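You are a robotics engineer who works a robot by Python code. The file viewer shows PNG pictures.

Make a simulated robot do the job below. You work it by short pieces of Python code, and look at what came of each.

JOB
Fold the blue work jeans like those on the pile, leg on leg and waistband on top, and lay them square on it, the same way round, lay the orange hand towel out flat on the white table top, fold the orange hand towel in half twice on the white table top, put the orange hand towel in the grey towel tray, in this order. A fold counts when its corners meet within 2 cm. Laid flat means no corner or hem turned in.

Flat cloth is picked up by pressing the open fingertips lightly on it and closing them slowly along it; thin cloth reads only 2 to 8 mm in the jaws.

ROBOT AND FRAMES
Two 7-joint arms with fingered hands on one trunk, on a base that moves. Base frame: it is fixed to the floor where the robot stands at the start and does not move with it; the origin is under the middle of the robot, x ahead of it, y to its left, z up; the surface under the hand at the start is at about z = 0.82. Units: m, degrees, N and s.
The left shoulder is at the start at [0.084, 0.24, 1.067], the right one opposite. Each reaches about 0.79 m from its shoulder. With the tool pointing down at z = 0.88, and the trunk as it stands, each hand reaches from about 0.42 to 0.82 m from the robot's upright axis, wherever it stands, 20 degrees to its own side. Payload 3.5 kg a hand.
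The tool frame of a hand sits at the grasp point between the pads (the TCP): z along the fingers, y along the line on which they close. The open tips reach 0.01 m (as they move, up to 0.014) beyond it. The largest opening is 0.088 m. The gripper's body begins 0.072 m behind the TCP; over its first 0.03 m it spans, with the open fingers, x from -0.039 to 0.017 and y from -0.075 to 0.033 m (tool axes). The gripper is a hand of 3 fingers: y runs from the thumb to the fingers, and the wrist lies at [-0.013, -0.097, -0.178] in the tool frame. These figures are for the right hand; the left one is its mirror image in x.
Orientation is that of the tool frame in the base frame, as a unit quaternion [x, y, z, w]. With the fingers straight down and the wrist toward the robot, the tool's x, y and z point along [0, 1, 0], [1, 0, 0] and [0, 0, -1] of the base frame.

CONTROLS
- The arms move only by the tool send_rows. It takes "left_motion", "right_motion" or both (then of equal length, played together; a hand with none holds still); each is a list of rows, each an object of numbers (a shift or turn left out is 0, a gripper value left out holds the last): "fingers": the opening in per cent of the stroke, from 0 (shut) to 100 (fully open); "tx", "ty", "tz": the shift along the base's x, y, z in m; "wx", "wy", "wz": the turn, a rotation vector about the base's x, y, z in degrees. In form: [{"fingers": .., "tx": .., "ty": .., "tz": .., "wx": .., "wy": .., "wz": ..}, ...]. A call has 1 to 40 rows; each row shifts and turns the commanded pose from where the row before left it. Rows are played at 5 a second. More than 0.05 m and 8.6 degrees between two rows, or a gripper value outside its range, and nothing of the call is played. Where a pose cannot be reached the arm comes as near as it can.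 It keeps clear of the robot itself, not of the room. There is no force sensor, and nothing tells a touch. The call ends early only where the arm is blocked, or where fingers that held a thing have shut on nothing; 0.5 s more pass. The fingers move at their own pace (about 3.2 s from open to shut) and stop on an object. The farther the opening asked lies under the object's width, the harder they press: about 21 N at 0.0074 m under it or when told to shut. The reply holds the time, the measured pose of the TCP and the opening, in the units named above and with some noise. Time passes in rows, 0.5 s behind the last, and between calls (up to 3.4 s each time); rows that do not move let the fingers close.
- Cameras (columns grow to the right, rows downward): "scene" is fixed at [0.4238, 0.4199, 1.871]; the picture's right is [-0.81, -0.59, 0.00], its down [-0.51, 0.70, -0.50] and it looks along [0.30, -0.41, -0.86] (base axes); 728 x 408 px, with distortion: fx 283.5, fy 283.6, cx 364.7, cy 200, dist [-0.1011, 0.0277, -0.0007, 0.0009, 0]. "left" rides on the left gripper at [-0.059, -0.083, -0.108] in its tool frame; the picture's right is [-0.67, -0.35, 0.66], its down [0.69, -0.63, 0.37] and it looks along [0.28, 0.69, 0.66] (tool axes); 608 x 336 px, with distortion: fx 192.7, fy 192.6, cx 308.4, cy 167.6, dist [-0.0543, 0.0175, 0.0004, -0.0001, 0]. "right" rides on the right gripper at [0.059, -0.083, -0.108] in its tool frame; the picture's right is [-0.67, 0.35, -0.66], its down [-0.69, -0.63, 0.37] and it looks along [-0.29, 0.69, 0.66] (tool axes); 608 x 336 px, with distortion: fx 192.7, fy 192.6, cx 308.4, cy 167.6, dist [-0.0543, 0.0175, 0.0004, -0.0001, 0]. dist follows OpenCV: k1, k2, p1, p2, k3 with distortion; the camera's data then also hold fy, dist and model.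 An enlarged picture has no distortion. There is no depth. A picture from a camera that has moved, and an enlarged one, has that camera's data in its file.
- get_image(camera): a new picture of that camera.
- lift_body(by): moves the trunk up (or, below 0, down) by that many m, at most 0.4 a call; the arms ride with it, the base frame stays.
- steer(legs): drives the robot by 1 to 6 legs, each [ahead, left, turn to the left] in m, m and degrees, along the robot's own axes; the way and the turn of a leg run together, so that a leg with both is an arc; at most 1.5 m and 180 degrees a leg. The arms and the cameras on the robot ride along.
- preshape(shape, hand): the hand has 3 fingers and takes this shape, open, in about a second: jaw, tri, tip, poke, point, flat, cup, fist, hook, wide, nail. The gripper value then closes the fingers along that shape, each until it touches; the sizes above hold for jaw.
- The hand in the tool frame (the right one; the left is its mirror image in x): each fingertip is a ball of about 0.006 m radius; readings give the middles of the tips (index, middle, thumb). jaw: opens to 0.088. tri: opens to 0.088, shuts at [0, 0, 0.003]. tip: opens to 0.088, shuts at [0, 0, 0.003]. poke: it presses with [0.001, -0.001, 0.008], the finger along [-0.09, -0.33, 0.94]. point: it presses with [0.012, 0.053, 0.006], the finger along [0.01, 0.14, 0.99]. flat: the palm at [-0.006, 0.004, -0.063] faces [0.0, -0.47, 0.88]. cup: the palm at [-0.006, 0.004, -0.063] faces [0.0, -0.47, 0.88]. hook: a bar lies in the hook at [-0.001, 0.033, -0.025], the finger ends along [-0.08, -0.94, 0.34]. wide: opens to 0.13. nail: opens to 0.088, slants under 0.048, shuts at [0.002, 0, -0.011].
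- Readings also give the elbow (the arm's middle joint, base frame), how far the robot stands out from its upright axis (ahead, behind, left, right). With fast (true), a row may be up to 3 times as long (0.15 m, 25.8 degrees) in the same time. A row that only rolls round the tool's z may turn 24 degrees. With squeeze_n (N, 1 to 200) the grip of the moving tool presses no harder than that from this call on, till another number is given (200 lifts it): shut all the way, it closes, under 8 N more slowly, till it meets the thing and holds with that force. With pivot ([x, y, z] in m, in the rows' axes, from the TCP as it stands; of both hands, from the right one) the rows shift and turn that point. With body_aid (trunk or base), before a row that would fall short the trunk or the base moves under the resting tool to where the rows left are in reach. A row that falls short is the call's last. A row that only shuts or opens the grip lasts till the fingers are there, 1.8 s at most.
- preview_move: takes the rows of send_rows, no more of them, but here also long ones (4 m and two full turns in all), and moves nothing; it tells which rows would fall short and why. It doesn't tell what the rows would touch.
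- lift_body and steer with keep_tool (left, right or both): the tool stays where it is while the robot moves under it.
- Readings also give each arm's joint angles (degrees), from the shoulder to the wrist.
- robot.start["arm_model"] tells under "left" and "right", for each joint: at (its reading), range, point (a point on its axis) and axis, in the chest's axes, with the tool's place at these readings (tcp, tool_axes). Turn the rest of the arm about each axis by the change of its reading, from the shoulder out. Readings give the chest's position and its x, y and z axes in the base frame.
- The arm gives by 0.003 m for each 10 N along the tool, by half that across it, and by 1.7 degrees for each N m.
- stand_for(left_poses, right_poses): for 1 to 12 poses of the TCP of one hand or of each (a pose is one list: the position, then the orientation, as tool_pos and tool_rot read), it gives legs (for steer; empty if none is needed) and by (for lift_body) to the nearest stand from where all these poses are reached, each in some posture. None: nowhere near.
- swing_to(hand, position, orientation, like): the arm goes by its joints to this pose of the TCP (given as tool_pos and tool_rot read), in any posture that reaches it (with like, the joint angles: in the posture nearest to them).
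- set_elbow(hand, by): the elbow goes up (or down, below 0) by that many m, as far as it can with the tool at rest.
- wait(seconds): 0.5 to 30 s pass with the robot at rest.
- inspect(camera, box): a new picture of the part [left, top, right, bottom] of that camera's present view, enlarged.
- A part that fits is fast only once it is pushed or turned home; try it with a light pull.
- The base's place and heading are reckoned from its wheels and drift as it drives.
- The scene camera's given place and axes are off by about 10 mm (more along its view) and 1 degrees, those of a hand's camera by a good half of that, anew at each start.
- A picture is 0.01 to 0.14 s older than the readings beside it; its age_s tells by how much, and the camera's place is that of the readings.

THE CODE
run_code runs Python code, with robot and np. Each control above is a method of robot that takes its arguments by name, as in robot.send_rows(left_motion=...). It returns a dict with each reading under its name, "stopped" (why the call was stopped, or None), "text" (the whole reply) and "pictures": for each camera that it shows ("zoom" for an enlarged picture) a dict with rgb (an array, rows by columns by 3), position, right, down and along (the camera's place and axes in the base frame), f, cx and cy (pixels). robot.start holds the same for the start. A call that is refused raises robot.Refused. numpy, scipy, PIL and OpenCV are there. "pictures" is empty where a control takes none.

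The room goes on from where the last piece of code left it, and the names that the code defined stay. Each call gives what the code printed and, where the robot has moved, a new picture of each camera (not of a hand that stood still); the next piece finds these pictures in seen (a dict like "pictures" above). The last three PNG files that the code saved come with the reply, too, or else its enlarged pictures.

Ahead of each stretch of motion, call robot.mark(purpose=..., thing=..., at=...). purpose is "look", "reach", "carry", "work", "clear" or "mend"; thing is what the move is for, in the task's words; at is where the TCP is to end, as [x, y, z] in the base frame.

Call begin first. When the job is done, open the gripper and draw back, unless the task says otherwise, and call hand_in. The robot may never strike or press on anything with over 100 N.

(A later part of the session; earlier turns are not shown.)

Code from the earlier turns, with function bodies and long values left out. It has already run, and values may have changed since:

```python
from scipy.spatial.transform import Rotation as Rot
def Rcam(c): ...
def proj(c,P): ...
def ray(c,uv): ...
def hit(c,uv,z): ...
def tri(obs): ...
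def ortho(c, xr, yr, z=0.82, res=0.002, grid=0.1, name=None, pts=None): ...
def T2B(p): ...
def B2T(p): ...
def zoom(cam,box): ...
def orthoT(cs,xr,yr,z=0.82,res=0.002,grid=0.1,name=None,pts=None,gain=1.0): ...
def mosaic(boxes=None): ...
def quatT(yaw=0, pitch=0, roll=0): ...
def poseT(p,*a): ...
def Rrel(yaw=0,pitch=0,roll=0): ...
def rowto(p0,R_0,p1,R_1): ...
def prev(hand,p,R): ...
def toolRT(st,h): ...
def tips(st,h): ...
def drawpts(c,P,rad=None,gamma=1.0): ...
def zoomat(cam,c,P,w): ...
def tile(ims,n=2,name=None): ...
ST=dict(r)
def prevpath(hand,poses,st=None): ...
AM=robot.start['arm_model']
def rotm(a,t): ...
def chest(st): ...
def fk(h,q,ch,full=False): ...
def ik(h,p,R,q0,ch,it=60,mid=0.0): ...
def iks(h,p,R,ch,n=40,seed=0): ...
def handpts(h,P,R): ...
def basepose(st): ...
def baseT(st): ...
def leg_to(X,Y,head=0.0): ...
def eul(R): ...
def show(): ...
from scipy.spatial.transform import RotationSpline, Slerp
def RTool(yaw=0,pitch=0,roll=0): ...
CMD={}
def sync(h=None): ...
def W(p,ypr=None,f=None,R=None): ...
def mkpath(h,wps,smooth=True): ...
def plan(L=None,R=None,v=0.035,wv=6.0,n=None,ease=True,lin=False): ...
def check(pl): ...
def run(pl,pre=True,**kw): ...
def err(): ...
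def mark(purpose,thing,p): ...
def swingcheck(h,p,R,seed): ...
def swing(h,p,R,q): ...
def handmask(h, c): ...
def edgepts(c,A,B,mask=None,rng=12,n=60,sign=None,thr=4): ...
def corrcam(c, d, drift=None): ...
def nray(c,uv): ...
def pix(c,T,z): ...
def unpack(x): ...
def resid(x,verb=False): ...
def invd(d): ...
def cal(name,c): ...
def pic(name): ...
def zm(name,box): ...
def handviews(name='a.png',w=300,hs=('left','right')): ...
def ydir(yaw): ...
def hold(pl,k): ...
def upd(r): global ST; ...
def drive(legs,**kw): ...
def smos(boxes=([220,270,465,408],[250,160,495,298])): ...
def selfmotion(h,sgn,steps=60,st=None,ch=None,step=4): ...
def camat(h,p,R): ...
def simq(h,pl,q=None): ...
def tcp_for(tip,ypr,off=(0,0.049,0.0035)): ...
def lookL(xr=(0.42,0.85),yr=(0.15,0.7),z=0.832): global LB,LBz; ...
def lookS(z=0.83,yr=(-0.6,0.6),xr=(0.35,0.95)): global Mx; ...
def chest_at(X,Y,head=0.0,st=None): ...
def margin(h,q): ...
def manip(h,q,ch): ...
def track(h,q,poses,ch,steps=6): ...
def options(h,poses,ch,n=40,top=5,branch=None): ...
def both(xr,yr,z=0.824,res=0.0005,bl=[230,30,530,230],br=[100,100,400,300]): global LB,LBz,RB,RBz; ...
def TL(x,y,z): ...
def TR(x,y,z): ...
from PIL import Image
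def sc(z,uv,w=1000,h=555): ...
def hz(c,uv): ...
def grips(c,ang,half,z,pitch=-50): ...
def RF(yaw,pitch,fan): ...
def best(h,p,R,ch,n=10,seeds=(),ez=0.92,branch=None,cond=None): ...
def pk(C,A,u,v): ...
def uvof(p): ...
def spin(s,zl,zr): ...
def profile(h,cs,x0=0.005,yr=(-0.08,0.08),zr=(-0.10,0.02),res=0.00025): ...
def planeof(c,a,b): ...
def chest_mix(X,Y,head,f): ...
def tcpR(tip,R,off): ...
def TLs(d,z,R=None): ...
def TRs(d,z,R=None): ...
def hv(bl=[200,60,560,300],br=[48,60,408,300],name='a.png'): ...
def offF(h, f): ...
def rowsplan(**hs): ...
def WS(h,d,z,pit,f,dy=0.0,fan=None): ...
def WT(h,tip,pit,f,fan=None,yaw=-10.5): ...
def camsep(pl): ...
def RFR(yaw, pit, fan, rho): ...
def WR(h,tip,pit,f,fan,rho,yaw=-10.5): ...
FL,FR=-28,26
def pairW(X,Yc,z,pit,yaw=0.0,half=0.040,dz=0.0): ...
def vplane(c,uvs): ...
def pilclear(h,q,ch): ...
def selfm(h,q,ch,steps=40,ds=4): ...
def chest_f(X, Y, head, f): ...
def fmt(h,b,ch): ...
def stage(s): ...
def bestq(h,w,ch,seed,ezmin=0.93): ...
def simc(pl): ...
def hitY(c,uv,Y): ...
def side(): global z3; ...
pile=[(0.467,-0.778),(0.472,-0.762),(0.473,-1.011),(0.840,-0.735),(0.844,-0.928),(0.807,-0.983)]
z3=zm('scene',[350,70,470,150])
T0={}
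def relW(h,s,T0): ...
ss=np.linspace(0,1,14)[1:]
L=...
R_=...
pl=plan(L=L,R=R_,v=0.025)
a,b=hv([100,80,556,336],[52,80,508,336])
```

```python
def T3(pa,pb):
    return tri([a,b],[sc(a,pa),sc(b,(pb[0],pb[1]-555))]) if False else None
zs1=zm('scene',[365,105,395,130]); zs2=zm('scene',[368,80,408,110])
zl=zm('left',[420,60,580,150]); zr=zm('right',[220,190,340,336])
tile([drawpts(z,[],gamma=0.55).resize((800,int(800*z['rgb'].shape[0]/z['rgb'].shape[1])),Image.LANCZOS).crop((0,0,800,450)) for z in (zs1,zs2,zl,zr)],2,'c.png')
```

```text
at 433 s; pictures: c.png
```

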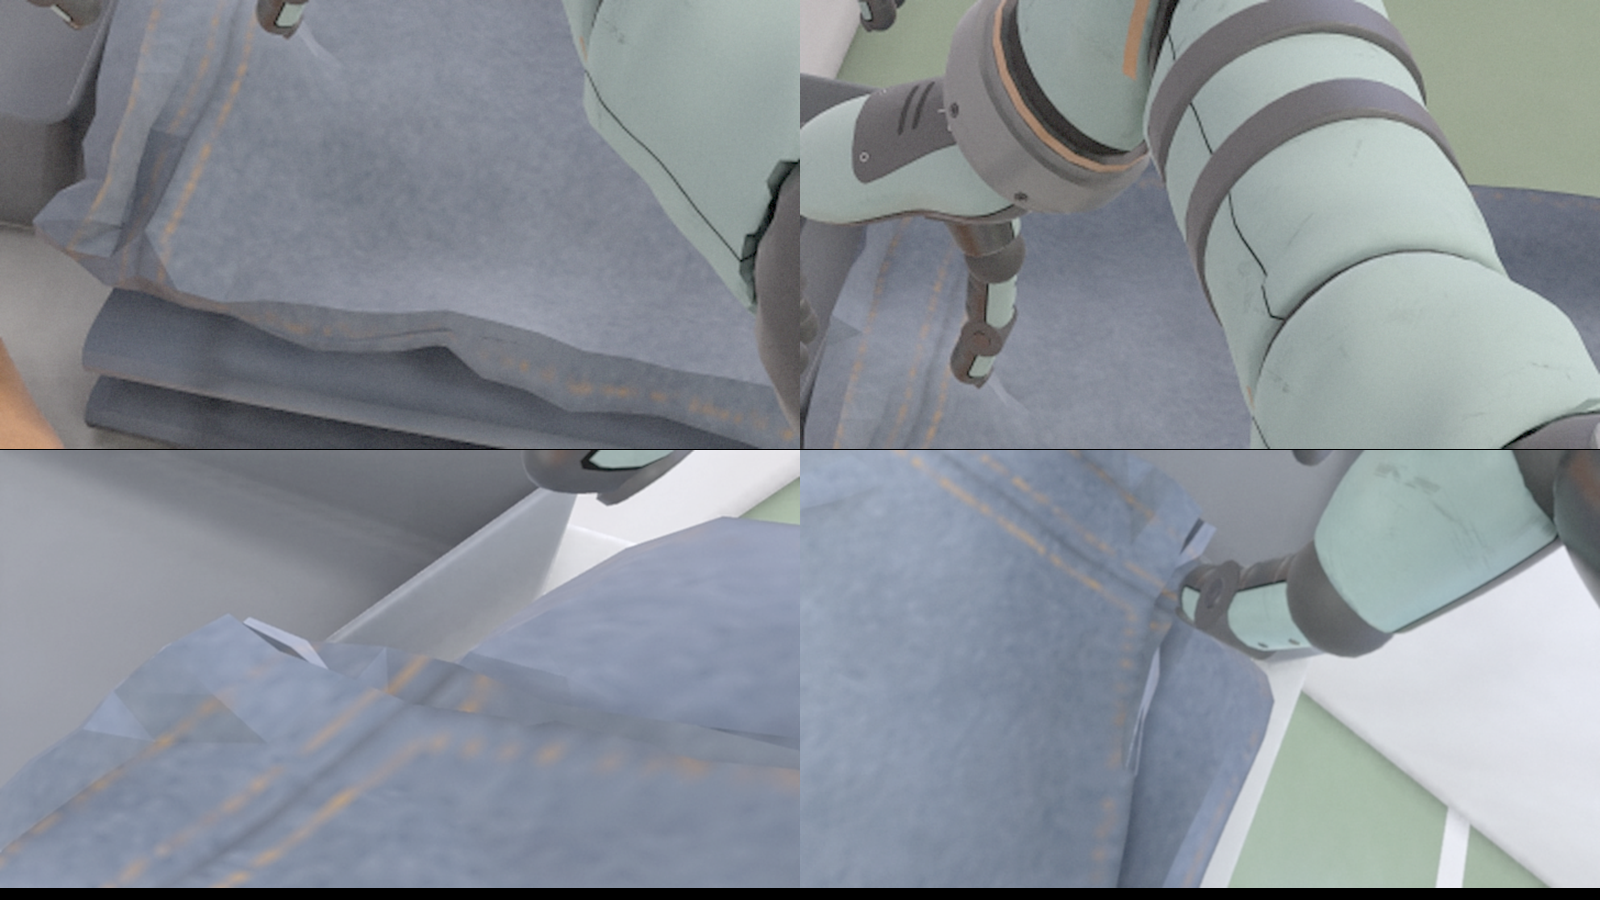

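```python
def T3(pa,pb):
    P,e=tri([(a,sc(a,pa)),(b,sc(b,(pb[0],pb[1]-555)))]); return B2T(P).round(4),np.round(e,4)
print('waist-right upper',T3((793,31),(498,840)))
print('waist-right lower',T3((800,33),(511,849)))
print('waist-left',T3((527,257),(193,648)))
print('stitch corner right',T3((880,88),(451,912)))
print('stitch left',T3((548,321),(133,676)))
print('bump',T3((620,157),(358,718)))
for z in (0.875,0.885): print('knee right',B2T(hit(b,sc(b,(546,950-555)),z)).round(3),B2T(hit(b,sc(b,(552,975-555)),z)).round(3),B2T(hit(b,sc(b,(490,918-555)),z)).round(3),B2T(hit(b,sc(b,(486,1105-555)),z)).round(3))
print('tray rim',B2T(hit(b,sc(b,(372,722-555)),0.88)).round(3), B2T(hit(a,sc(a,(830,42)),0.88)).round(3))
print(np.round(pile,3))
cl=pic('left');cr=pic('right')
I1=orthoT([cl,a],(0.60,0.95),(-1.08,-0.65),z=0.895,res=0.0006,grid=0.05,pts=pile,gain=1.3)
I2=orthoT([cr,b],(0.60,0.95),(-1.08,-0.65),z=0.895,res=0.0006,grid=0.05,pts=pile,gain=1.3)
tile([I1,I2],2,'c.png')
```

```text
waist-right upper (array([ 0.8588, -0.9135,  0.9266]), array([0.0011, 0.0011]))
waist-right lower (array([ 0.8715, -0.9275,  0.9045]), array([0., 0.]))
waist-left (array([ 0.8344, -0.7591,  0.9325]), array([0.0051, 0.0051]))
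stitch corner right (array([ 0.8216, -0.9172,  0.9121]), array([0.001, 0.001]))
stitch left (array([ 0.8186, -0.7422,  0.899 ]), array([0.0013, 0.0013]))
bump (array([ 0.8558, -0.8227,  0.9313]), array([0.0007, 0.0007]))
knee right [ 0.852 -0.989  0.875] [ 0.842 -0.999  0.875] [ 0.845 -0.947  0.875] [ 0.775 -0.993  0.875]
knee right [ 0.848 -0.984  0.885] [ 0.839 -0.994  0.885] [ 0.841 -0.944  0.885] [ 0.774 -0.988  0.885]
tray rim [ 0.889 -0.814  0.88 ] [ 0.872 -0.945  0.88 ]
[[ 0.467 -0.778]
 [ 0.472 -0.762]
 [ 0.473 -1.011]
 [ 0.84  -0.735]
 [ 0.844 -0.928]
 [ 0.807 -0.983]]
at 433 s; pictures: c.png
```

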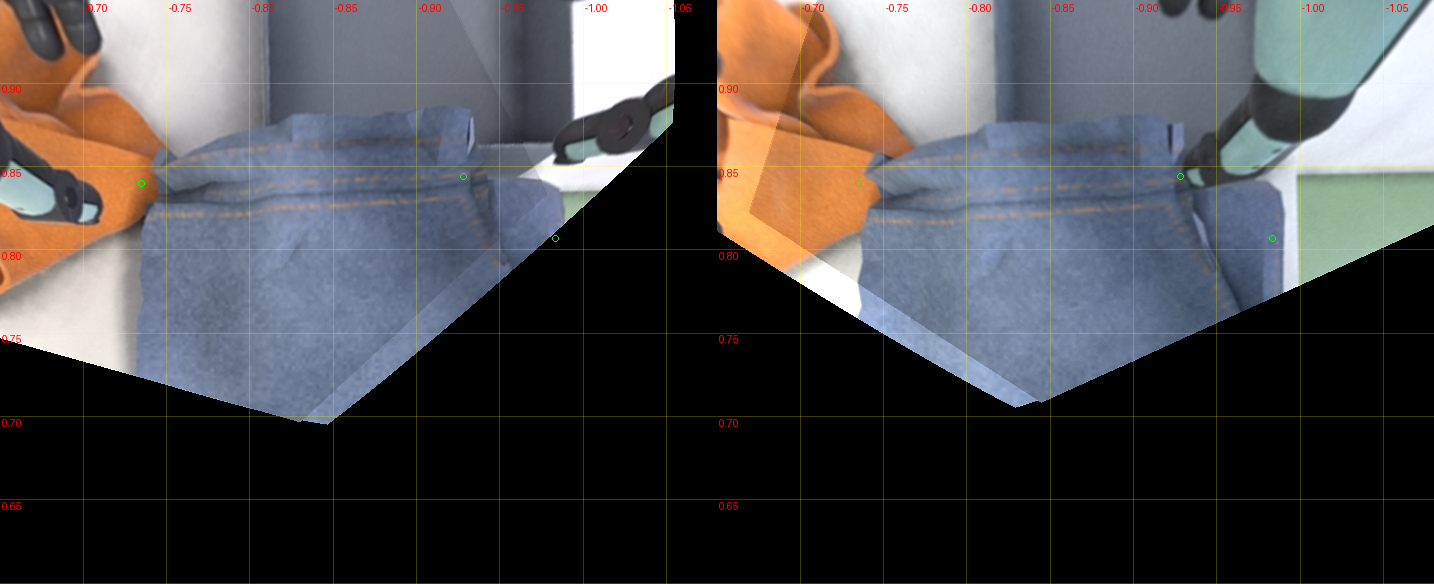

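```python
def simpath(h,ws,ch,q=None,n=6):
    q=np.array(ST[h+'_joint angles']) if q is None else q
    p0,R0=fk(h,q,ch)[:2]; out=[]
    for w in ws:
        sl=Slerp([0,1],Rot.from_matrix(np.array([R0,w['R']])))
        for t in np.linspace(0,1,n+1)[1:]:
            q,e=ik(h,p0+(w['p']-p0)*t,sl(t).as_matrix(),q,ch)
        pts=B2T(fk(h,q,ch,True)[2])
        out.append((q.round(0),'elb',pts[3].round(2),'m',int(margin(h,q)),'pil',round(float(pilclear(h,q,ch)),3),'e',round(float(e),4)))
        p0,R0=w['p'],w['R']
    return out
for X in (0.0,-0.05,-0.10):
  for Yb in (-0.705,-0.76):
    ch=chest_at(X,Yb,-0.8,ST)
    print('base',X,Yb)
    for h,Y in (('left',-0.80),('right',-0.972)):
        for o in simpath(h,[W([0.51,Y,0.882],(2,28,0)),W([0.475,Y,0.91],(2,0,0)),W([0.477,Y,0.882],(2,28,0))],ch): print('  ',h,o)
```

```text
base 0.0 -0.705
   left (array([ 106.,   12., -105.,   97.,   67., -110.,  163.]), 'elb', array([ 0.38, -0.56,  1.15]), 'm', 8, 'pil', 0.36, 'e', 0.0)
   left (array([108.,  20., -92.,  97.,  89., -96., 139.]), 'elb', array([ 0.39, -0.52,  1.18]), 'm', 33, 'pil', 0.36, 'e', 0.0)
   left (array([ 109.,    9., -107.,  102.,   73., -116.,  172.]), 'elb', array([ 0.38, -0.57,  1.16]), 'm', 0, 'pil', 0.36, 'e', 0.0)
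   right (array([ 12.,  33.,  -6., 128.,  29., -73.,  48.]), 'elb', array([ 0.11, -1.11,  0.87]), 'm', 15, 'pil', 0.172, 'e', 0.0001)
   right (array([  29.,   38.,   -3.,  127.,   77., -126.,   73.]), 'elb', array([ 0.2 , -1.12,  0.91]), 'm', 16, 'pil', 0.146, 'e', 0.0)
   right (array([  6.,  31.,  -4., 134.,  29., -74.,  46.]), 'elb', array([ 0.08, -1.1 ,  0.86]), 'm', 9, 'pil', 0.176, 'e', 0.0)
base 0.0 -0.76
   left (array([ 103.,   21., -106.,  108.,   63., -113.,  165.]), 'elb', array([ 0.39, -0.56,  1.15]), 'm', 6, 'pil', 0.36, 'e', 0.0001)
   left (array([107.,  30., -94., 108.,  86., -95., 140.]), 'elb', array([ 0.39, -0.52,  1.19]), 'm', 32, 'pil', 0.36, 'e', 0.0)
   left (array([  95.,   22.,  -99.,  113.,   65., -128.,  168.]), 'elb', array([ 0.39, -0.55,  1.11]), 'm', 3, 'pil', 0.36, 'e', 0.0001)
   right (array([ 17.,  31., -16., 129.,  22., -80.,  58.]), 'elb', array([ 0.14, -1.15,  0.87]), 'm', 14, 'pil', 0.17, 'e', 0.0001)
   right (array([  33.,   22.,   -6.,  128.,   72., -141.,   78.]), 'elb', array([ 0.22, -1.1 ,  0.88]), 'm', 16, 'pil', 0.149, 'e', 0.0001)
   right (array([ 12.,  30., -16., 135.,  21., -81.,  57.]), 'elb', array([ 0.11, -1.14,  0.86]), 'm', 8, 'pil', 0.176, 'e', 0.0)
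base -0.05 -0.705
   left (array([ 103.,   13., -104.,   88.,   59., -100.,  152.]), 'elb', array([ 0.33, -0.55,  1.14]), 'm', 20, 'pil', 0.36, 'e', 0.0)
   left (array([106.,  20., -92.,  87.,  86., -90., 127.]), 'elb', array([ 0.34, -0.52,  1.17]), 'm', 42, 'pil', 0.36, 'e', 0.0)
   left (array([ 105.,   12., -105.,   94.,   64., -106.,  160.]), 'elb', array([ 0.33, -0.55,  1.15]), 'm', 12, 'pil', 0.36, 'e', 0.0)
   right (array([ 20.,  33.,  -7., 118.,  30., -70.,  46.]), 'elb', array([ 0.1 , -1.1 ,  0.88]), 'm', 25, 'pil', 0.172, 'e', 0.0)
   right (array([  36.,   36.,   -5.,  116.,   72., -121.,   66.]), 'elb', array([ 0.18, -1.1 ,  0.92]), 'm', 28, 'pil', 0.156, 'e', 0.0)
   right (array([ 15.,  31.,  -6., 125.,  30., -72.,  46.]), 'elb', array([ 0.07, -1.1 ,  0.87]), 'm', 19, 'pil', 0.176, 'e', 0.0)
base -0.05 -0.76
   left (array([ 101.,   23., -104.,   99.,   55., -102.,  153.]), 'elb', array([ 0.34, -0.55,  1.14]), 'm', 18, 'pil', 0.36, 'e', 0.0)
   left (array([106.,  30., -94.,  98.,  84., -88., 128.]), 'elb', array([ 0.34, -0.52,  1.18]), 'm', 43, 'pil', 0.36, 'e', 0.0)
   left (array([ 103.,   22., -106.,  105.,   60., -109.,  162.]), 'elb', array([ 0.34, -0.56,  1.15]), 'm', 10, 'pil', 0.36, 'e', 0.0)
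   right (array([ 24.,  30., -16., 119.,  23., -76.,  56.]), 'elb', array([ 0.12, -1.14,  0.87]), 'm', 25, 'pil', 0.172, 'e', 0.0)
   right (array([  38.,   24.,   -7.,  117.,   67., -130.,   71.]), 'elb', array([ 0.2, -1.1,  0.9]), 'm', 27, 'pil', 0.154, 'e', 0.0)
   right (array([ 19.,  29., -15., 126.,  23., -79.,  56.]), 'elb', array([ 0.1 , -1.14,  0.86]), 'm', 18, 'pil', 0.176, 'e', 0.0)
base -0.1 -0.705
   left (array([ 101.,   12., -102.,   77.,   54.,  -89.,  141.]), 'elb', array([ 0.28, -0.55,  1.13]), 'm', 31, 'pil', 0.36, 'e', 0.0)
   left (array([105.,  18., -91.,  74.,  85., -84., 115.]), 'elb', array([ 0.29, -0.53,  1.16]), 'm', 40, 'pil', 0.36, 'e', 0.0)
   left (array([ 103.,   13., -104.,   84.,   58.,  -96.,  148.]), 'elb', array([ 0.28, -0.55,  1.14]), 'm', 23, 'pil', 0.36, 'e', 0.0)
   right (array([ 28.,  32.,  -9., 107.,  30., -66.,  44.]), 'elb', array([ 0.09, -1.09,  0.89]), 'm', 37, 'pil', 0.172, 'e', 0.0)
   right (array([  42.,   34.,   -6.,  104.,   67., -114.,   59.]), 'elb', array([ 0.16, -1.09,  0.93]), 'm', 40, 'pil', 0.163, 'e', 0.0)
   right (array([ 23.,  32.,  -7., 114.,  30., -69.,  45.]), 'elb', array([ 0.07, -1.09,  0.88]), 'm', 29, 'pil', 0.176, 'e', 0.0)
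base -0.1 -0.76
   left (array([  99.,   22., -102.,   88.,   50.,  -91.,  143.]), 'elb', array([ 0.29, -0.55,  1.13]), 'm', 29, 'pil', 0.36, 'e', 0.0)
   left (array([105.,  28., -93.,  85.,  84., -82., 117.]), 'elb', array([ 0.29, -0.53,  1.17]), 'm', 50, 'pil', 0.36, 'e', 0.0)
   left (array([ 101.,   23., -104.,   95.,   54.,  -98.,  150.]), 'elb', array([ 0.29, -0.55,  1.14]), 'm', 21, 'pil', 0.36, 'e', 0.0)
   right (array([ 32.,  29., -16., 108.,  23., -71.,  52.]), 'elb', array([ 0.11, -1.12,  0.88]), 'm', 36, 'pil', 0.172, 'e', 0.0)
   right (array([  45.,   25.,   -8.,  104.,   62., -120.,   64.]), 'elb', array([ 0.17, -1.1 ,  0.92]), 'm', 39, 'pil', 0.16, 'e', 0.0)
   right (array([ 27.,  29., -15., 115.,  23., -74.,  54.]), 'elb', array([ 0.09, -1.13,  0.87]), 'm', 28, 'pil', 0.176, 'e', 0.0)
at 433 s; pictures: none, as the robot has not moved
```

```python
mark('reach','blue work jeans',[0.59,-0.909,0.995])
lg=leg_to(-0.07,-0.705,-0.8); print(lg)
r=drive([lg]); sync(); show(); print(r.get('stopped'))
cl=pic('left');cr=pic('right')
tile([drawpts(z,[],gamma=0.6).resize((1000,555),Image.LANCZOS) for z in (cl,cr)],1,'a.png'); side()
```

```text
[-0.24161742887403362, -0.0031302644109289105, 0.0]
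t 435.6 base (array([-0.0668, -0.7006]), np.float64(-0.6)) chest z 1.129
left [ 0.5734 -0.7427  0.994 ] ypr [ 4.4 -0.1 -6. ] gap 0.0431 q [108, 28, -85, 69, 91, -79, 101] elb [ 0.31 -0.48  1.2 ] 
    tips [[-0.0051, 0.028, 0.0034], [0.0082, 0.0276, 0.0037], [0.0002, -0.0283, 0.0024]]
right [ 0.5948 -0.9088  0.9942] ypr [ 4.3 -0.   7.9] gap 0.0439 q [65, 29, -8, 79, 70, -111, 56] elb [ 0.27 -1.03  1.01] 
    tips [[0.0048, 0.0286, 0.0036], [-0.0086, 0.0275, 0.004], [-0.0002, -0.0284, 0.0025]]
None
at 436 s; pictures: scene, right, left, a.png, b.png
```

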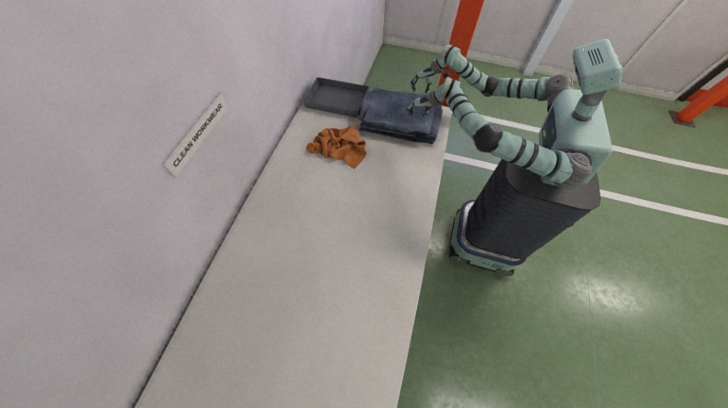

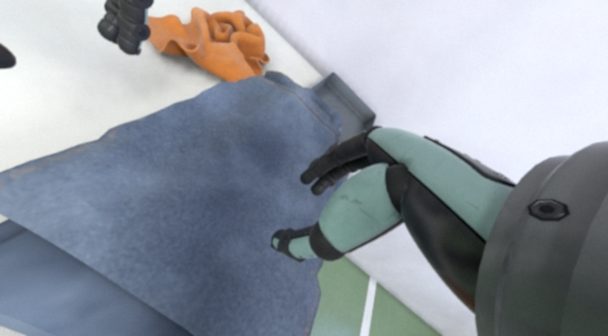

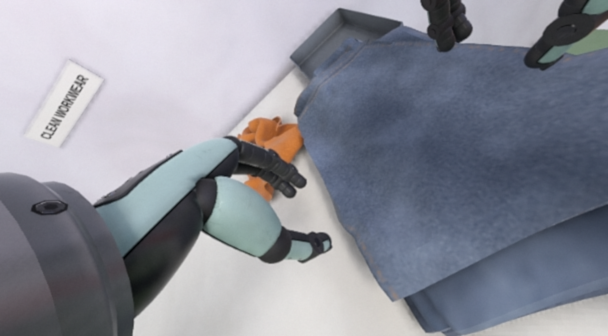

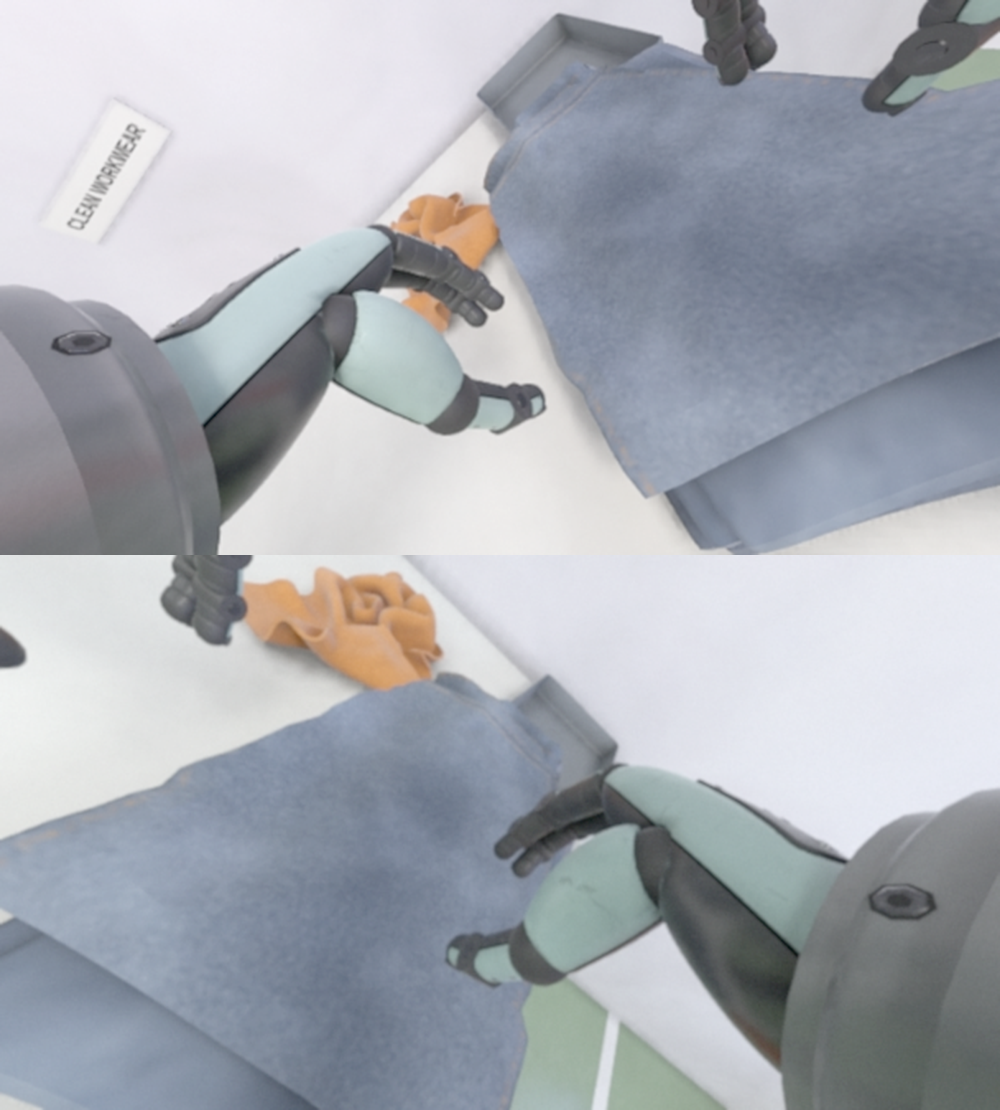

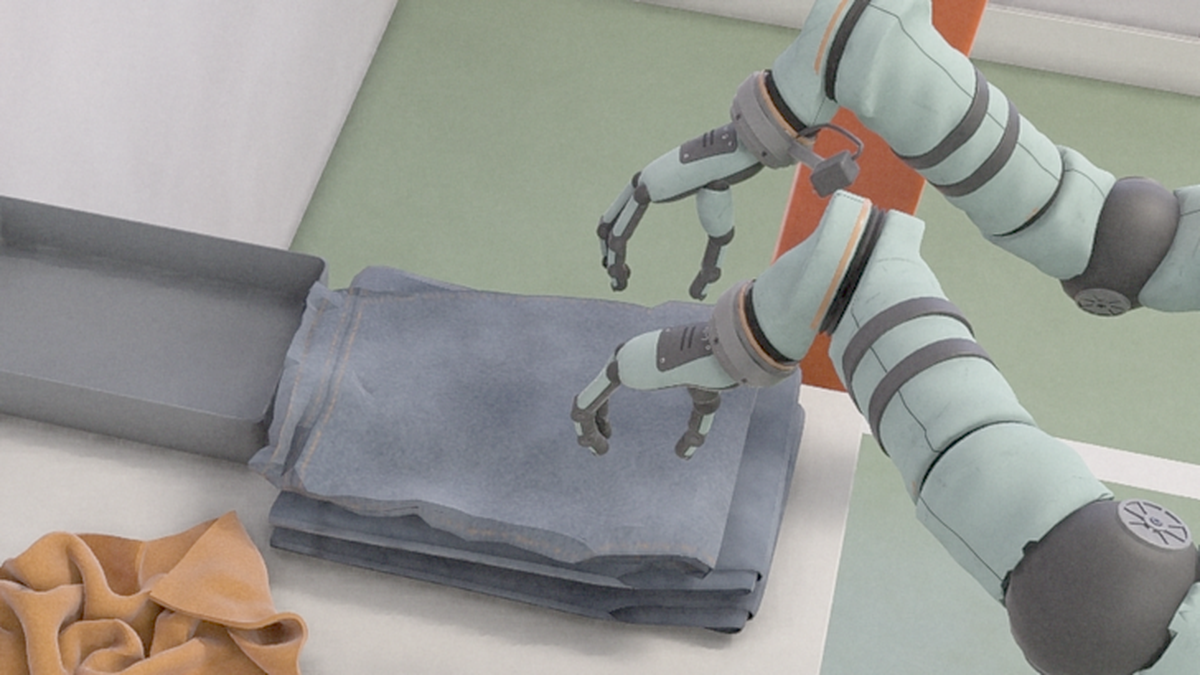

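```python
zA=zm('scene',[415,122,451,146]); zB=zm('scene',[352,80,388,104]); zC=zm('scene',[350,104,386,128]); zD=zm('left',[360,256,504,336])
tile([drawpts(z,[],gamma=0.5).resize((800,450),Image.LANCZOS) for z in (zA,zB,zC,zD)],2,'c.png')
print([z['rgb'].shape for z in (zA,zB,zC,zD)])
cs=[pic('scene'),z3]
I1=orthoT(cs,(0.40,0.92),(-1.08,-0.65),z=0.895,res=0.0007,grid=0.05,gain=1.7)
I2=orthoT([cl],(0.40,0.92),(-1.08,-0.65),z=0.895,res=0.0007,grid=0.05,pts=pile,gain=1.4)
I3=orthoT([cr],(0.40,0.92),(-1.08,-0.65),z=0.895,res=0.0007,grid=0.05,pts=pile,gain=1.4)
tile([I1,I2,I3],3,'a.png')
```

```text
[(409, 728, 3), (409, 728, 3), (409, 728, 3), (333, 608, 3)]
at 436 s; pictures: c.png, a.png
```

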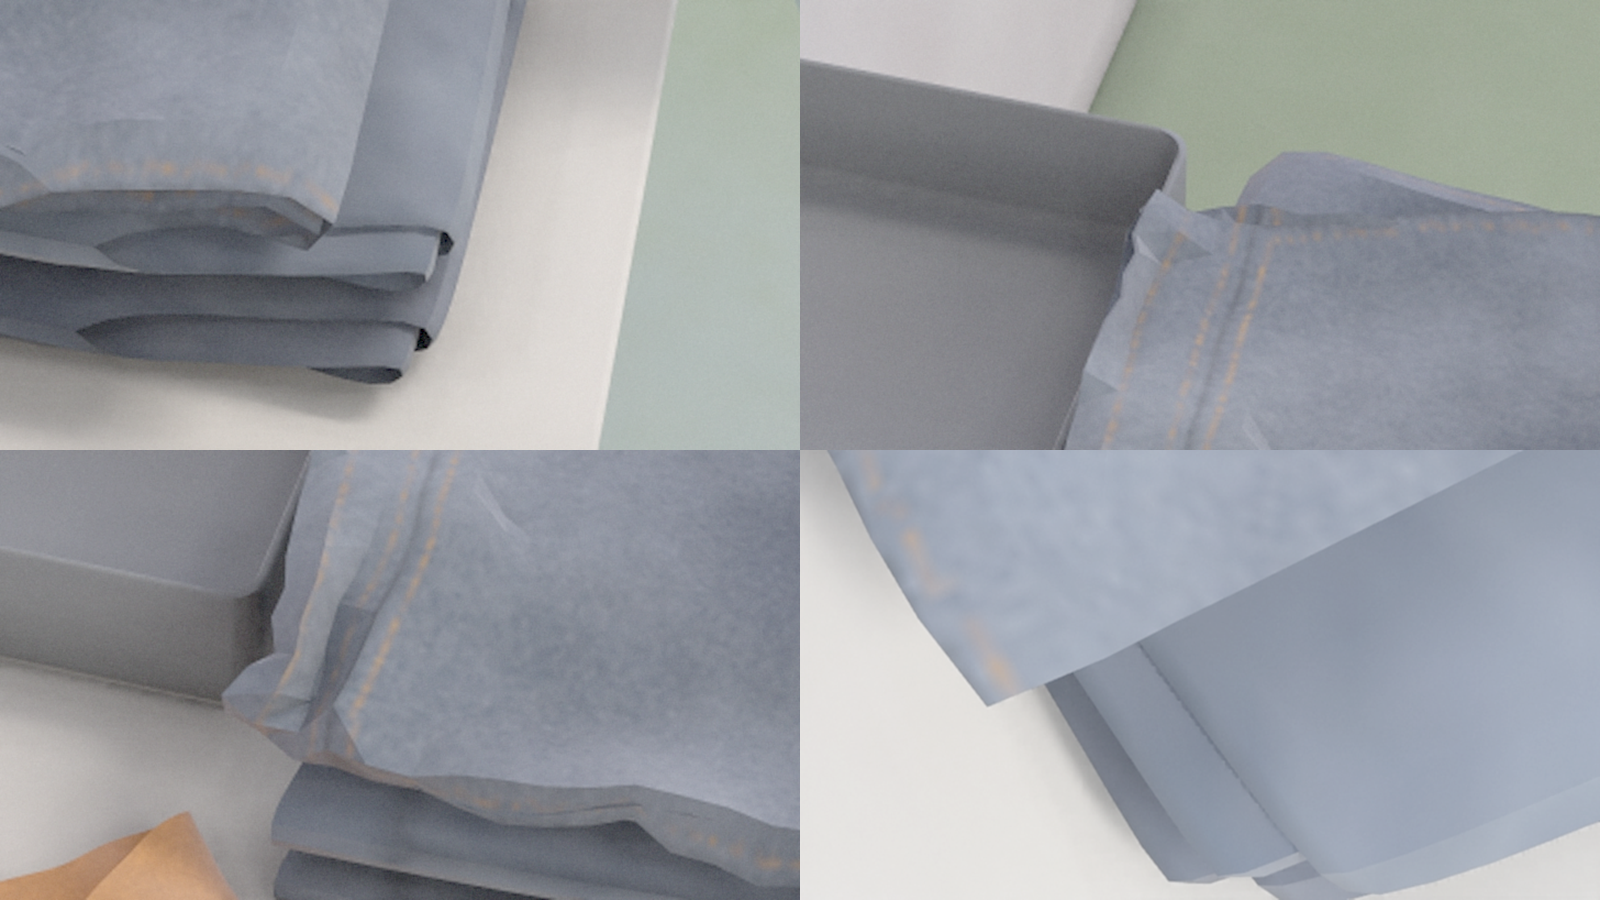

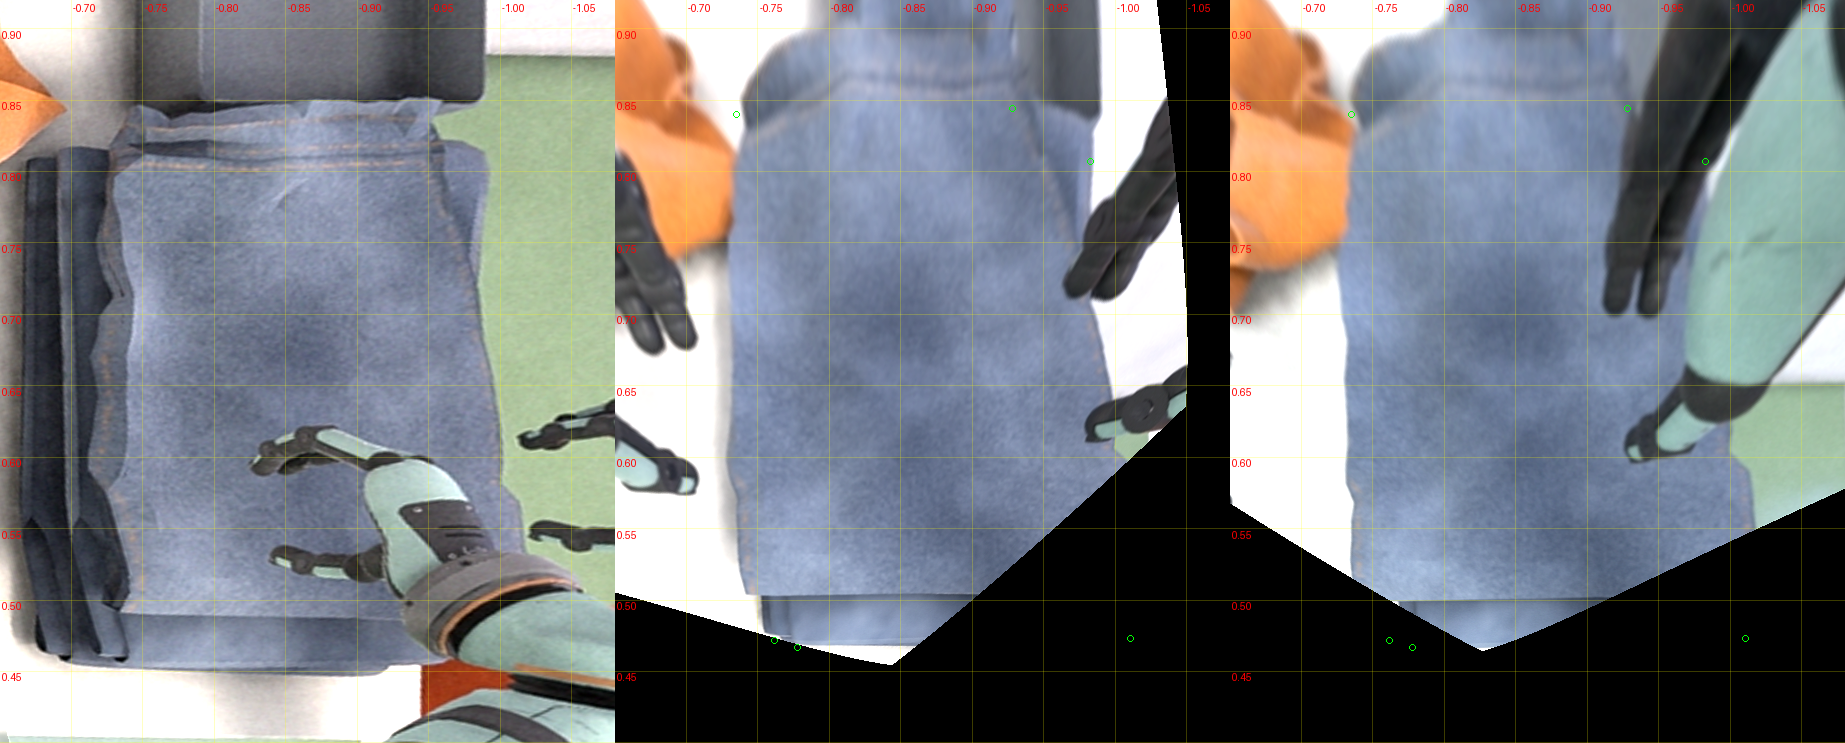

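```python
def px(z,u,v): return sc(z,(u,v),800,450)
for z in (0.86,0.865,0.87):
    print(z,'pile corner  L',B2T(hit(zD,px(zD,1300-800,856-450),z)).round(4),' S',B2T(hit(zA,px(zA,440,232),z)).round(4))
for z in (0.88,0.89,0.90):
    print(z,'packet corner L',B2T(hit(zD,px(zD,988-800,706-450),z)).round(4),' S',B2T(hit(zA,px(zA,333,222),z)).round(4), 'crease L',B2T(hit(cl,(607,203),z)).round(4),'R',B2T(hit(cr,(0,214),z)).round(4),B2T(hit(cr,(193,335),z)).round(4))
print(B2T(cl['position']),B2T(cr['position']),B2T(zA['position']))
print('pile near edge',B2T(hit(cl,(607,293),0.855)).round(4),B2T(hit(cl,(470,334),0.855)).round(4))
```

```text
0.86 pile corner  L [ 0.4712 -0.7681  0.86  ]  S [ 0.4574 -0.7737  0.86  ]
0.865 pile corner  L [ 0.4718 -0.7687  0.865 ]  S [ 0.4579 -0.7686  0.865 ]
0.87 pile corner  L [ 0.4723 -0.7694  0.87  ]  S [ 0.4583 -0.7636  0.87  ]
0.88 packet corner L [ 0.5042 -0.7373  0.88  ]  S [ 0.4909 -0.749   0.88  ] crease L [ 0.5052 -0.9122  0.88  ] R [ 0.4986 -0.7549  0.88  ] [ 0.5014 -0.9194  0.88  ]
0.89 packet corner L [ 0.5039 -0.7401  0.89  ]  S [ 0.4915 -0.739   0.89  ] crease L [ 0.5049 -0.9073  0.89  ] R [ 0.4991 -0.7601  0.89  ] [ 0.5018 -0.9174  0.89  ]
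0.9 packet corner L [ 0.5035 -0.7429  0.9   ]  S [ 0.4921 -0.7289  0.9   ] crease L [ 0.5045 -0.9024  0.9   ] R [ 0.4996 -0.7653  0.9   ] [ 0.5022 -0.9155  0.9   ]
[ 0.49709266 -0.80085176  1.10780199] [ 0.51045601 -0.87427695  1.10919927] [0.54718956 0.24322272 1.87118533]
pile near edge [ 0.463  -0.8724  0.855 ] [ 0.4632 -0.7789  0.855 ]
at 436 s; pictures: none, as the robot has not moved
```

```python
def WH(h,thumb,pit,f,yaw=0,fan=0):
    R=RF(yaw,pit,fan); return W(tcpR(thumb,R,[0,-0.007-0.043*f/100,0.0025]),R=R,f=f)
YH={'left':-0.795,'right':-0.966}
def appr(h):
    Y=YH[h]; p0=B2T(CMD[h][0])
    return [W([0.535,(p0[1]+Y)/2,0.965],R=RF(2,20,0),f=42),WH(h,[0.483,Y,0.905],42,36),WH(h,[0.485,Y,0.882],47,34)]
pl=plan(L=appr('left'),R=appr('right'),v=0.03)
print(len(pl['left']['rows']),check(pl),camsep(pl))
for h in pl: print(h,simq(h,pl)[-1],simq(h,pl)[len(pl[h]['p'])//2])
print([s[0] for s in simc(pl)])
print(AM['left']['range'])
```

```text
11 ['every row is in reach'] [0.074, 0.068, 0.062, 0.056, 0.051, 0.051, 0.052, 0.053, 0.053, 0.053, 0.053]
left (array([ 100.,   11., -109.,   89.,   48., -115.,  165.]), array([ 0.31, -0.55,  1.12]), np.float64(0.134), np.float64(0.0)) (array([109.,  22., -98.,  90.,  64., -92., 138.]), array([ 0.32, -0.51,  1.19]), np.float64(0.233), np.float64(0.0))
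right (array([ 14.,  29., -10., 118.,  -1., -45.,  53.]), array([ 0.05, -1.09,  0.86]), np.float64(0.134), np.float64(0.0)) (array([ 36.,  34.,  -9., 116.,  41., -89.,  55.]), array([ 0.16, -1.09,  0.91]), np.float64(0.21), np.float64(0.0))
[np.float64(0.154), np.float64(0.153), np.float64(0.157), np.float64(0.165), np.float64(0.174), np.float64(0.183), np.float64(0.192), np.float64(0.188), np.float64(0.183), np.float64(0.186), np.float64(0.188)]
[[-66.0, 170.0], [-23.0, 147.0], [-147.0, 147.0], [2.0, 144.0], [-164.0, 164.0], [-164.0, 164.0], [-172.0, 172.0]]
at 436 s; pictures: scene
```

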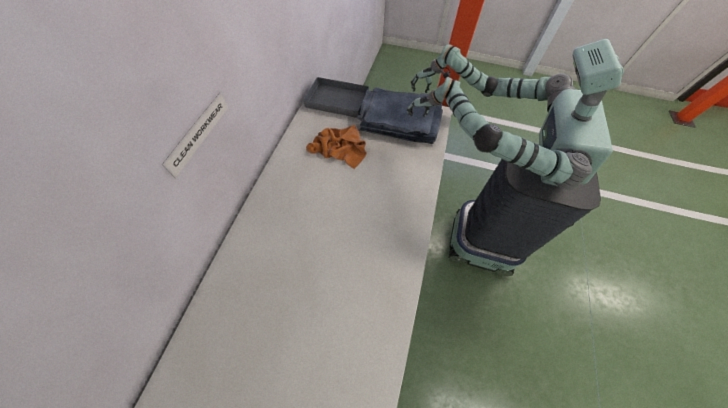

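```python
YH={'left':-0.790,'right':-0.968}; FN={'left':-5,'right':4}
def appr(h):
    Y=YH[h]; p0=B2T(CMD[h][0]); fn=FN[h]
    return [W([0.535,(p0[1]+Y)/2,0.965],R=RF(2,20,fn),f=42),WH(h,[0.483,Y,0.905],42,36,0,fn),WH(h,[0.489,Y,0.880],46,33,0,fn)]
pl=plan(L=appr('left'),R=appr('right'),v=0.03)
print(len(pl['left']['rows']),check(pl),camsep(pl))
for h in pl:
    print(h,simq(h,pl)[-1])
    for k in range(len(pl[h]['p'])):
        p,R,f=pl[h]['p'][k],pl[h]['R'][k],pl[h]['f'][k]
        if k>5: print('   thumb',B2T(p+R@np.array([0,-0.007-0.043*f/100,0.002])).round(3),'mid',B2T(p+R@offF(h,f)).round(3))
if min(camsep(pl))>0.062:
    mark('reach','blue work jeans',B2T(pl['right']['p'][-1]))
    r=run(pl); show(); err()
    a,b=hv([200,100,500,266],[108,100,408,266]); side()
```

```text
10 ['every row is in reach'] [0.076, 0.074, 0.073, 0.072, 0.073, 0.075, 0.077, 0.078, 0.078, 0.078]
left (array([  97.,   15., -107.,   92.,   39., -109.,  163.]), array([ 0.31, -0.52,  1.11]), np.float64(0.131), np.float64(0.0))
   thumb [ 0.486 -0.786  0.925] mid [ 0.525 -0.777  0.95 ]
   thumb [ 0.482 -0.79   0.909] mid [ 0.517 -0.781  0.937]
   thumb [ 0.486 -0.79   0.892] mid [ 0.517 -0.781  0.921]
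   thumb [ 0.489 -0.79   0.88 ] mid [ 0.519 -0.781  0.909]
right (array([ 14.,  27.,  -6., 116.,   9., -42.,  43.]), array([ 0.05, -1.08,  0.86]), np.float64(0.132), np.float64(0.0))
   thumb [ 0.486 -0.963  0.925] mid [ 0.524 -0.972  0.95 ]
   thumb [ 0.482 -0.968  0.909] mid [ 0.517 -0.977  0.937]
   thumb [ 0.486 -0.968  0.892] mid [ 0.517 -0.977  0.921]
   thumb [ 0.489 -0.968  0.88 ] mid [ 0.519 -0.977  0.909]
t 438.7 base (array([-0.0666, -0.7006]), np.float64(-0.6)) chest z 1.1283
left [ 0.5016 -0.7896  0.8971] ypr [-3.6 46.3 -3.4] gap 0.0289 q [90, 17, -99, 92, 32, -110, 155] elb [ 0.31 -0.5   1.08] 
    tips [[-0.0054, 0.0213, 0.003], [0.0093, 0.0211, 0.0032], [-0.0004, -0.0201, 0.0023]]
right [ 0.5007 -0.968   0.8977] ypr [ 2.8 46.   2.9] gap 0.0285 q [14, 27, -6, 117, 9, -42, 43] elb [ 0.05 -1.08  0.86] 
    tips [[0.0053, 0.0211, 0.0034], [-0.0089, 0.0214, 0.0032], [-0.0003, -0.0204, 0.0029]]
left meas-cmd mm [-0.3  0.2  0.1]
right meas-cmd mm [-1.2  0.1  0.7]
at 439 s; pictures: scene, right, left, a.png, b.png
```

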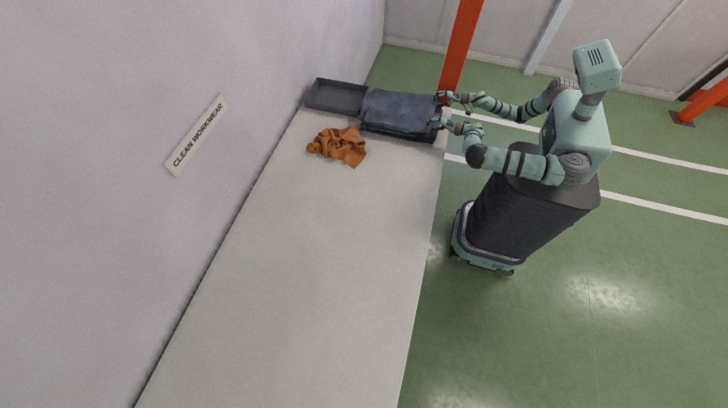

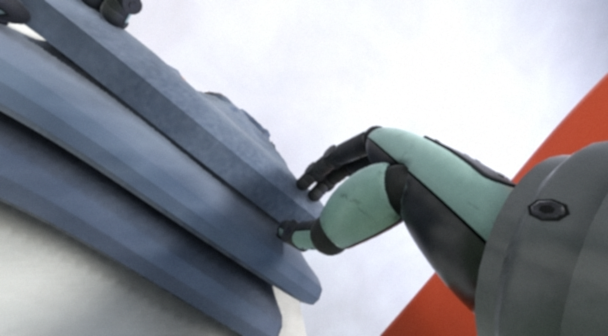

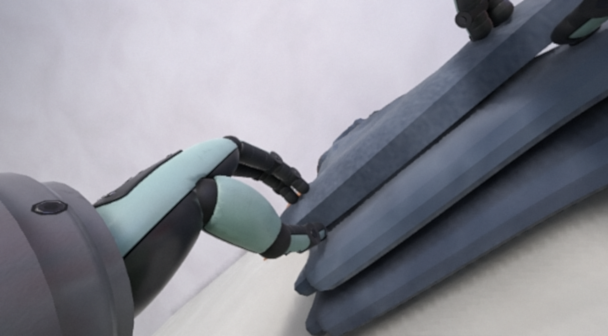

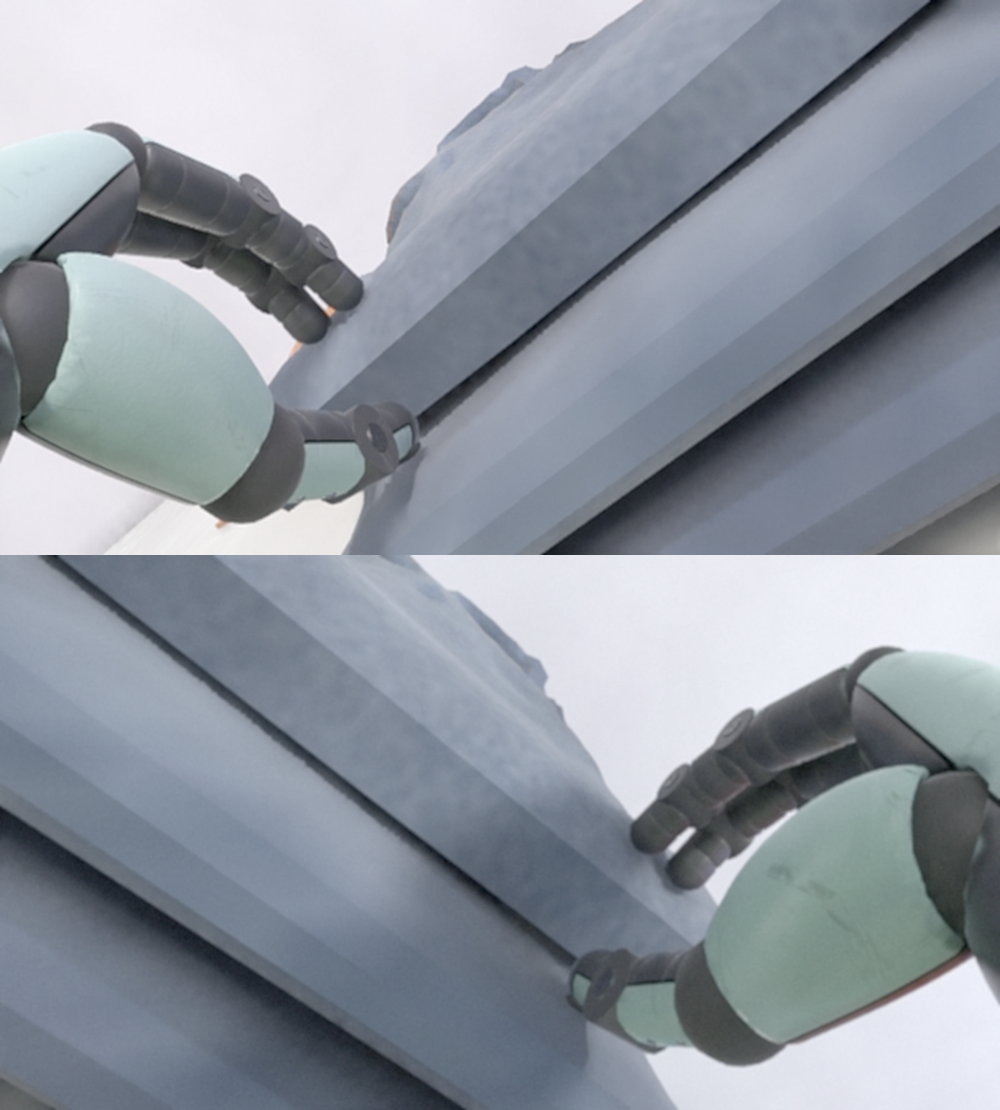

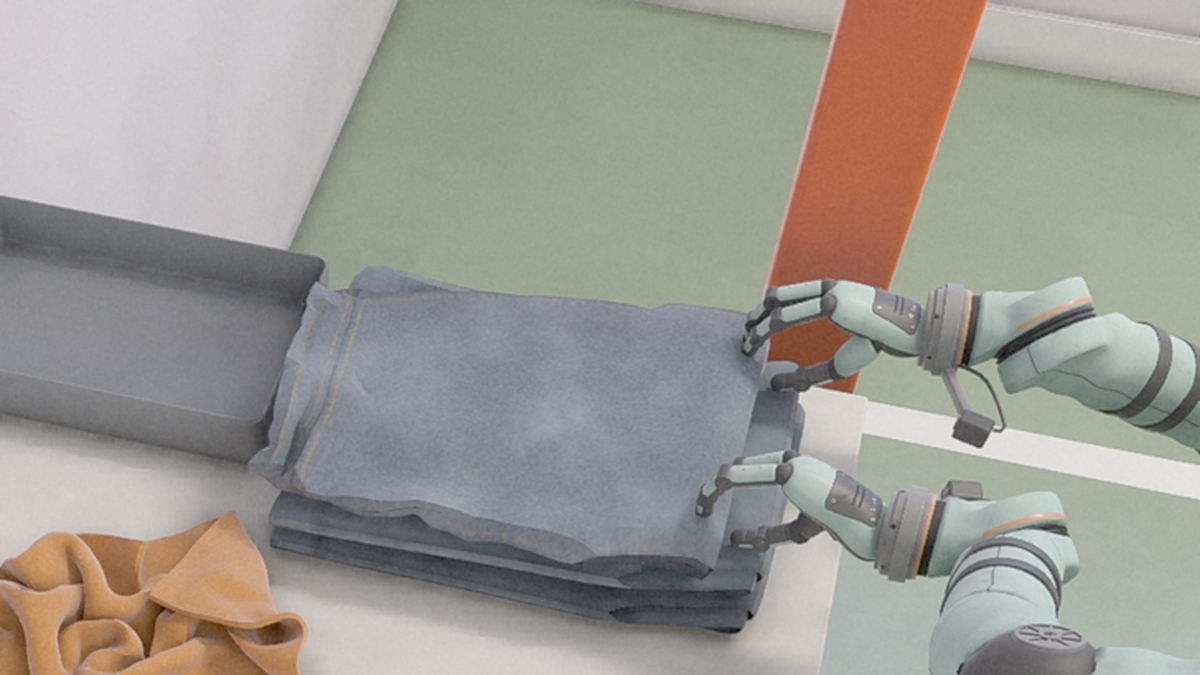

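```python
def hitX(c,uv,X):
    v=B2T(ray(c,uv)); p=B2T(np.asarray(c['position'])); return p+v*(X-p[0])/v[0]
for nm,z,pts,off in (('L',a,[(330,401),(555,200),(780,2)],0),('Llow',a,[(420,415),(680,207),(928,2)],0),('Lpile',a,[(430,425),(690,215),(942,2)],0),('R',b,[(215,557),(450,750),(685,942)],555),('Rlow',b,[(55,557),(320,765),(575,955)],555),('Rpile',b,[(43,557),(315,772),(570,962)],555)):
    X={'L':0.503,'R':0.502}.get(nm,0.510)
    print(nm,[hitX(z,sc(z,(u,v-off)),X).round(4).tolist() for u,v in pts])
for h in ('left','right'): print(h,B2T(tips(ST,h)).round(4).tolist())
cl=pic('left');cr=pic('right')
zl=zm('left',[430,0,608,100]); zr=zm('right',[0,0,178,100])
tile([drawpts(z,[],gamma=0.5).resize((1000,555),Image.LANCZOS) for z in (zl,zr)],1,'c.png')
```

```text
L [[0.503, -0.7762, 0.8927], [0.503, -0.8479, 0.8948], [0.503, -0.9052, 0.8961]]
Llow [[0.51, -0.7887, 0.8742], [0.51, -0.8672, 0.8746], [0.51, -0.9275, 0.8759]]
Lpile [[0.51, -0.789, 0.8707], [0.51, -0.8676, 0.8719], [0.51, -0.9292, 0.8742]]
R [[0.502, -0.8545, 0.8931], [0.502, -0.9114, 0.8944], [0.502, -0.9819, 0.896]]
Rlow [[0.51, -0.8309, 0.8714], [0.51, -0.8927, 0.872], [0.51, -0.9658, 0.8747]]
Rpile [[0.51, -0.8294, 0.8699], [0.51, -0.893, 0.8702], [0.51, -0.9661, 0.8726]]
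left [[0.5182, -0.7952, 0.9107], [0.5191, -0.7806, 0.9096], [0.4893, -0.7902, 0.881]]
right [[0.5176, -0.9626, 0.9108], [0.5183, -0.9767, 0.9104], [0.4886, -0.9681, 0.881]]
at 439 s; pictures: c.png
```

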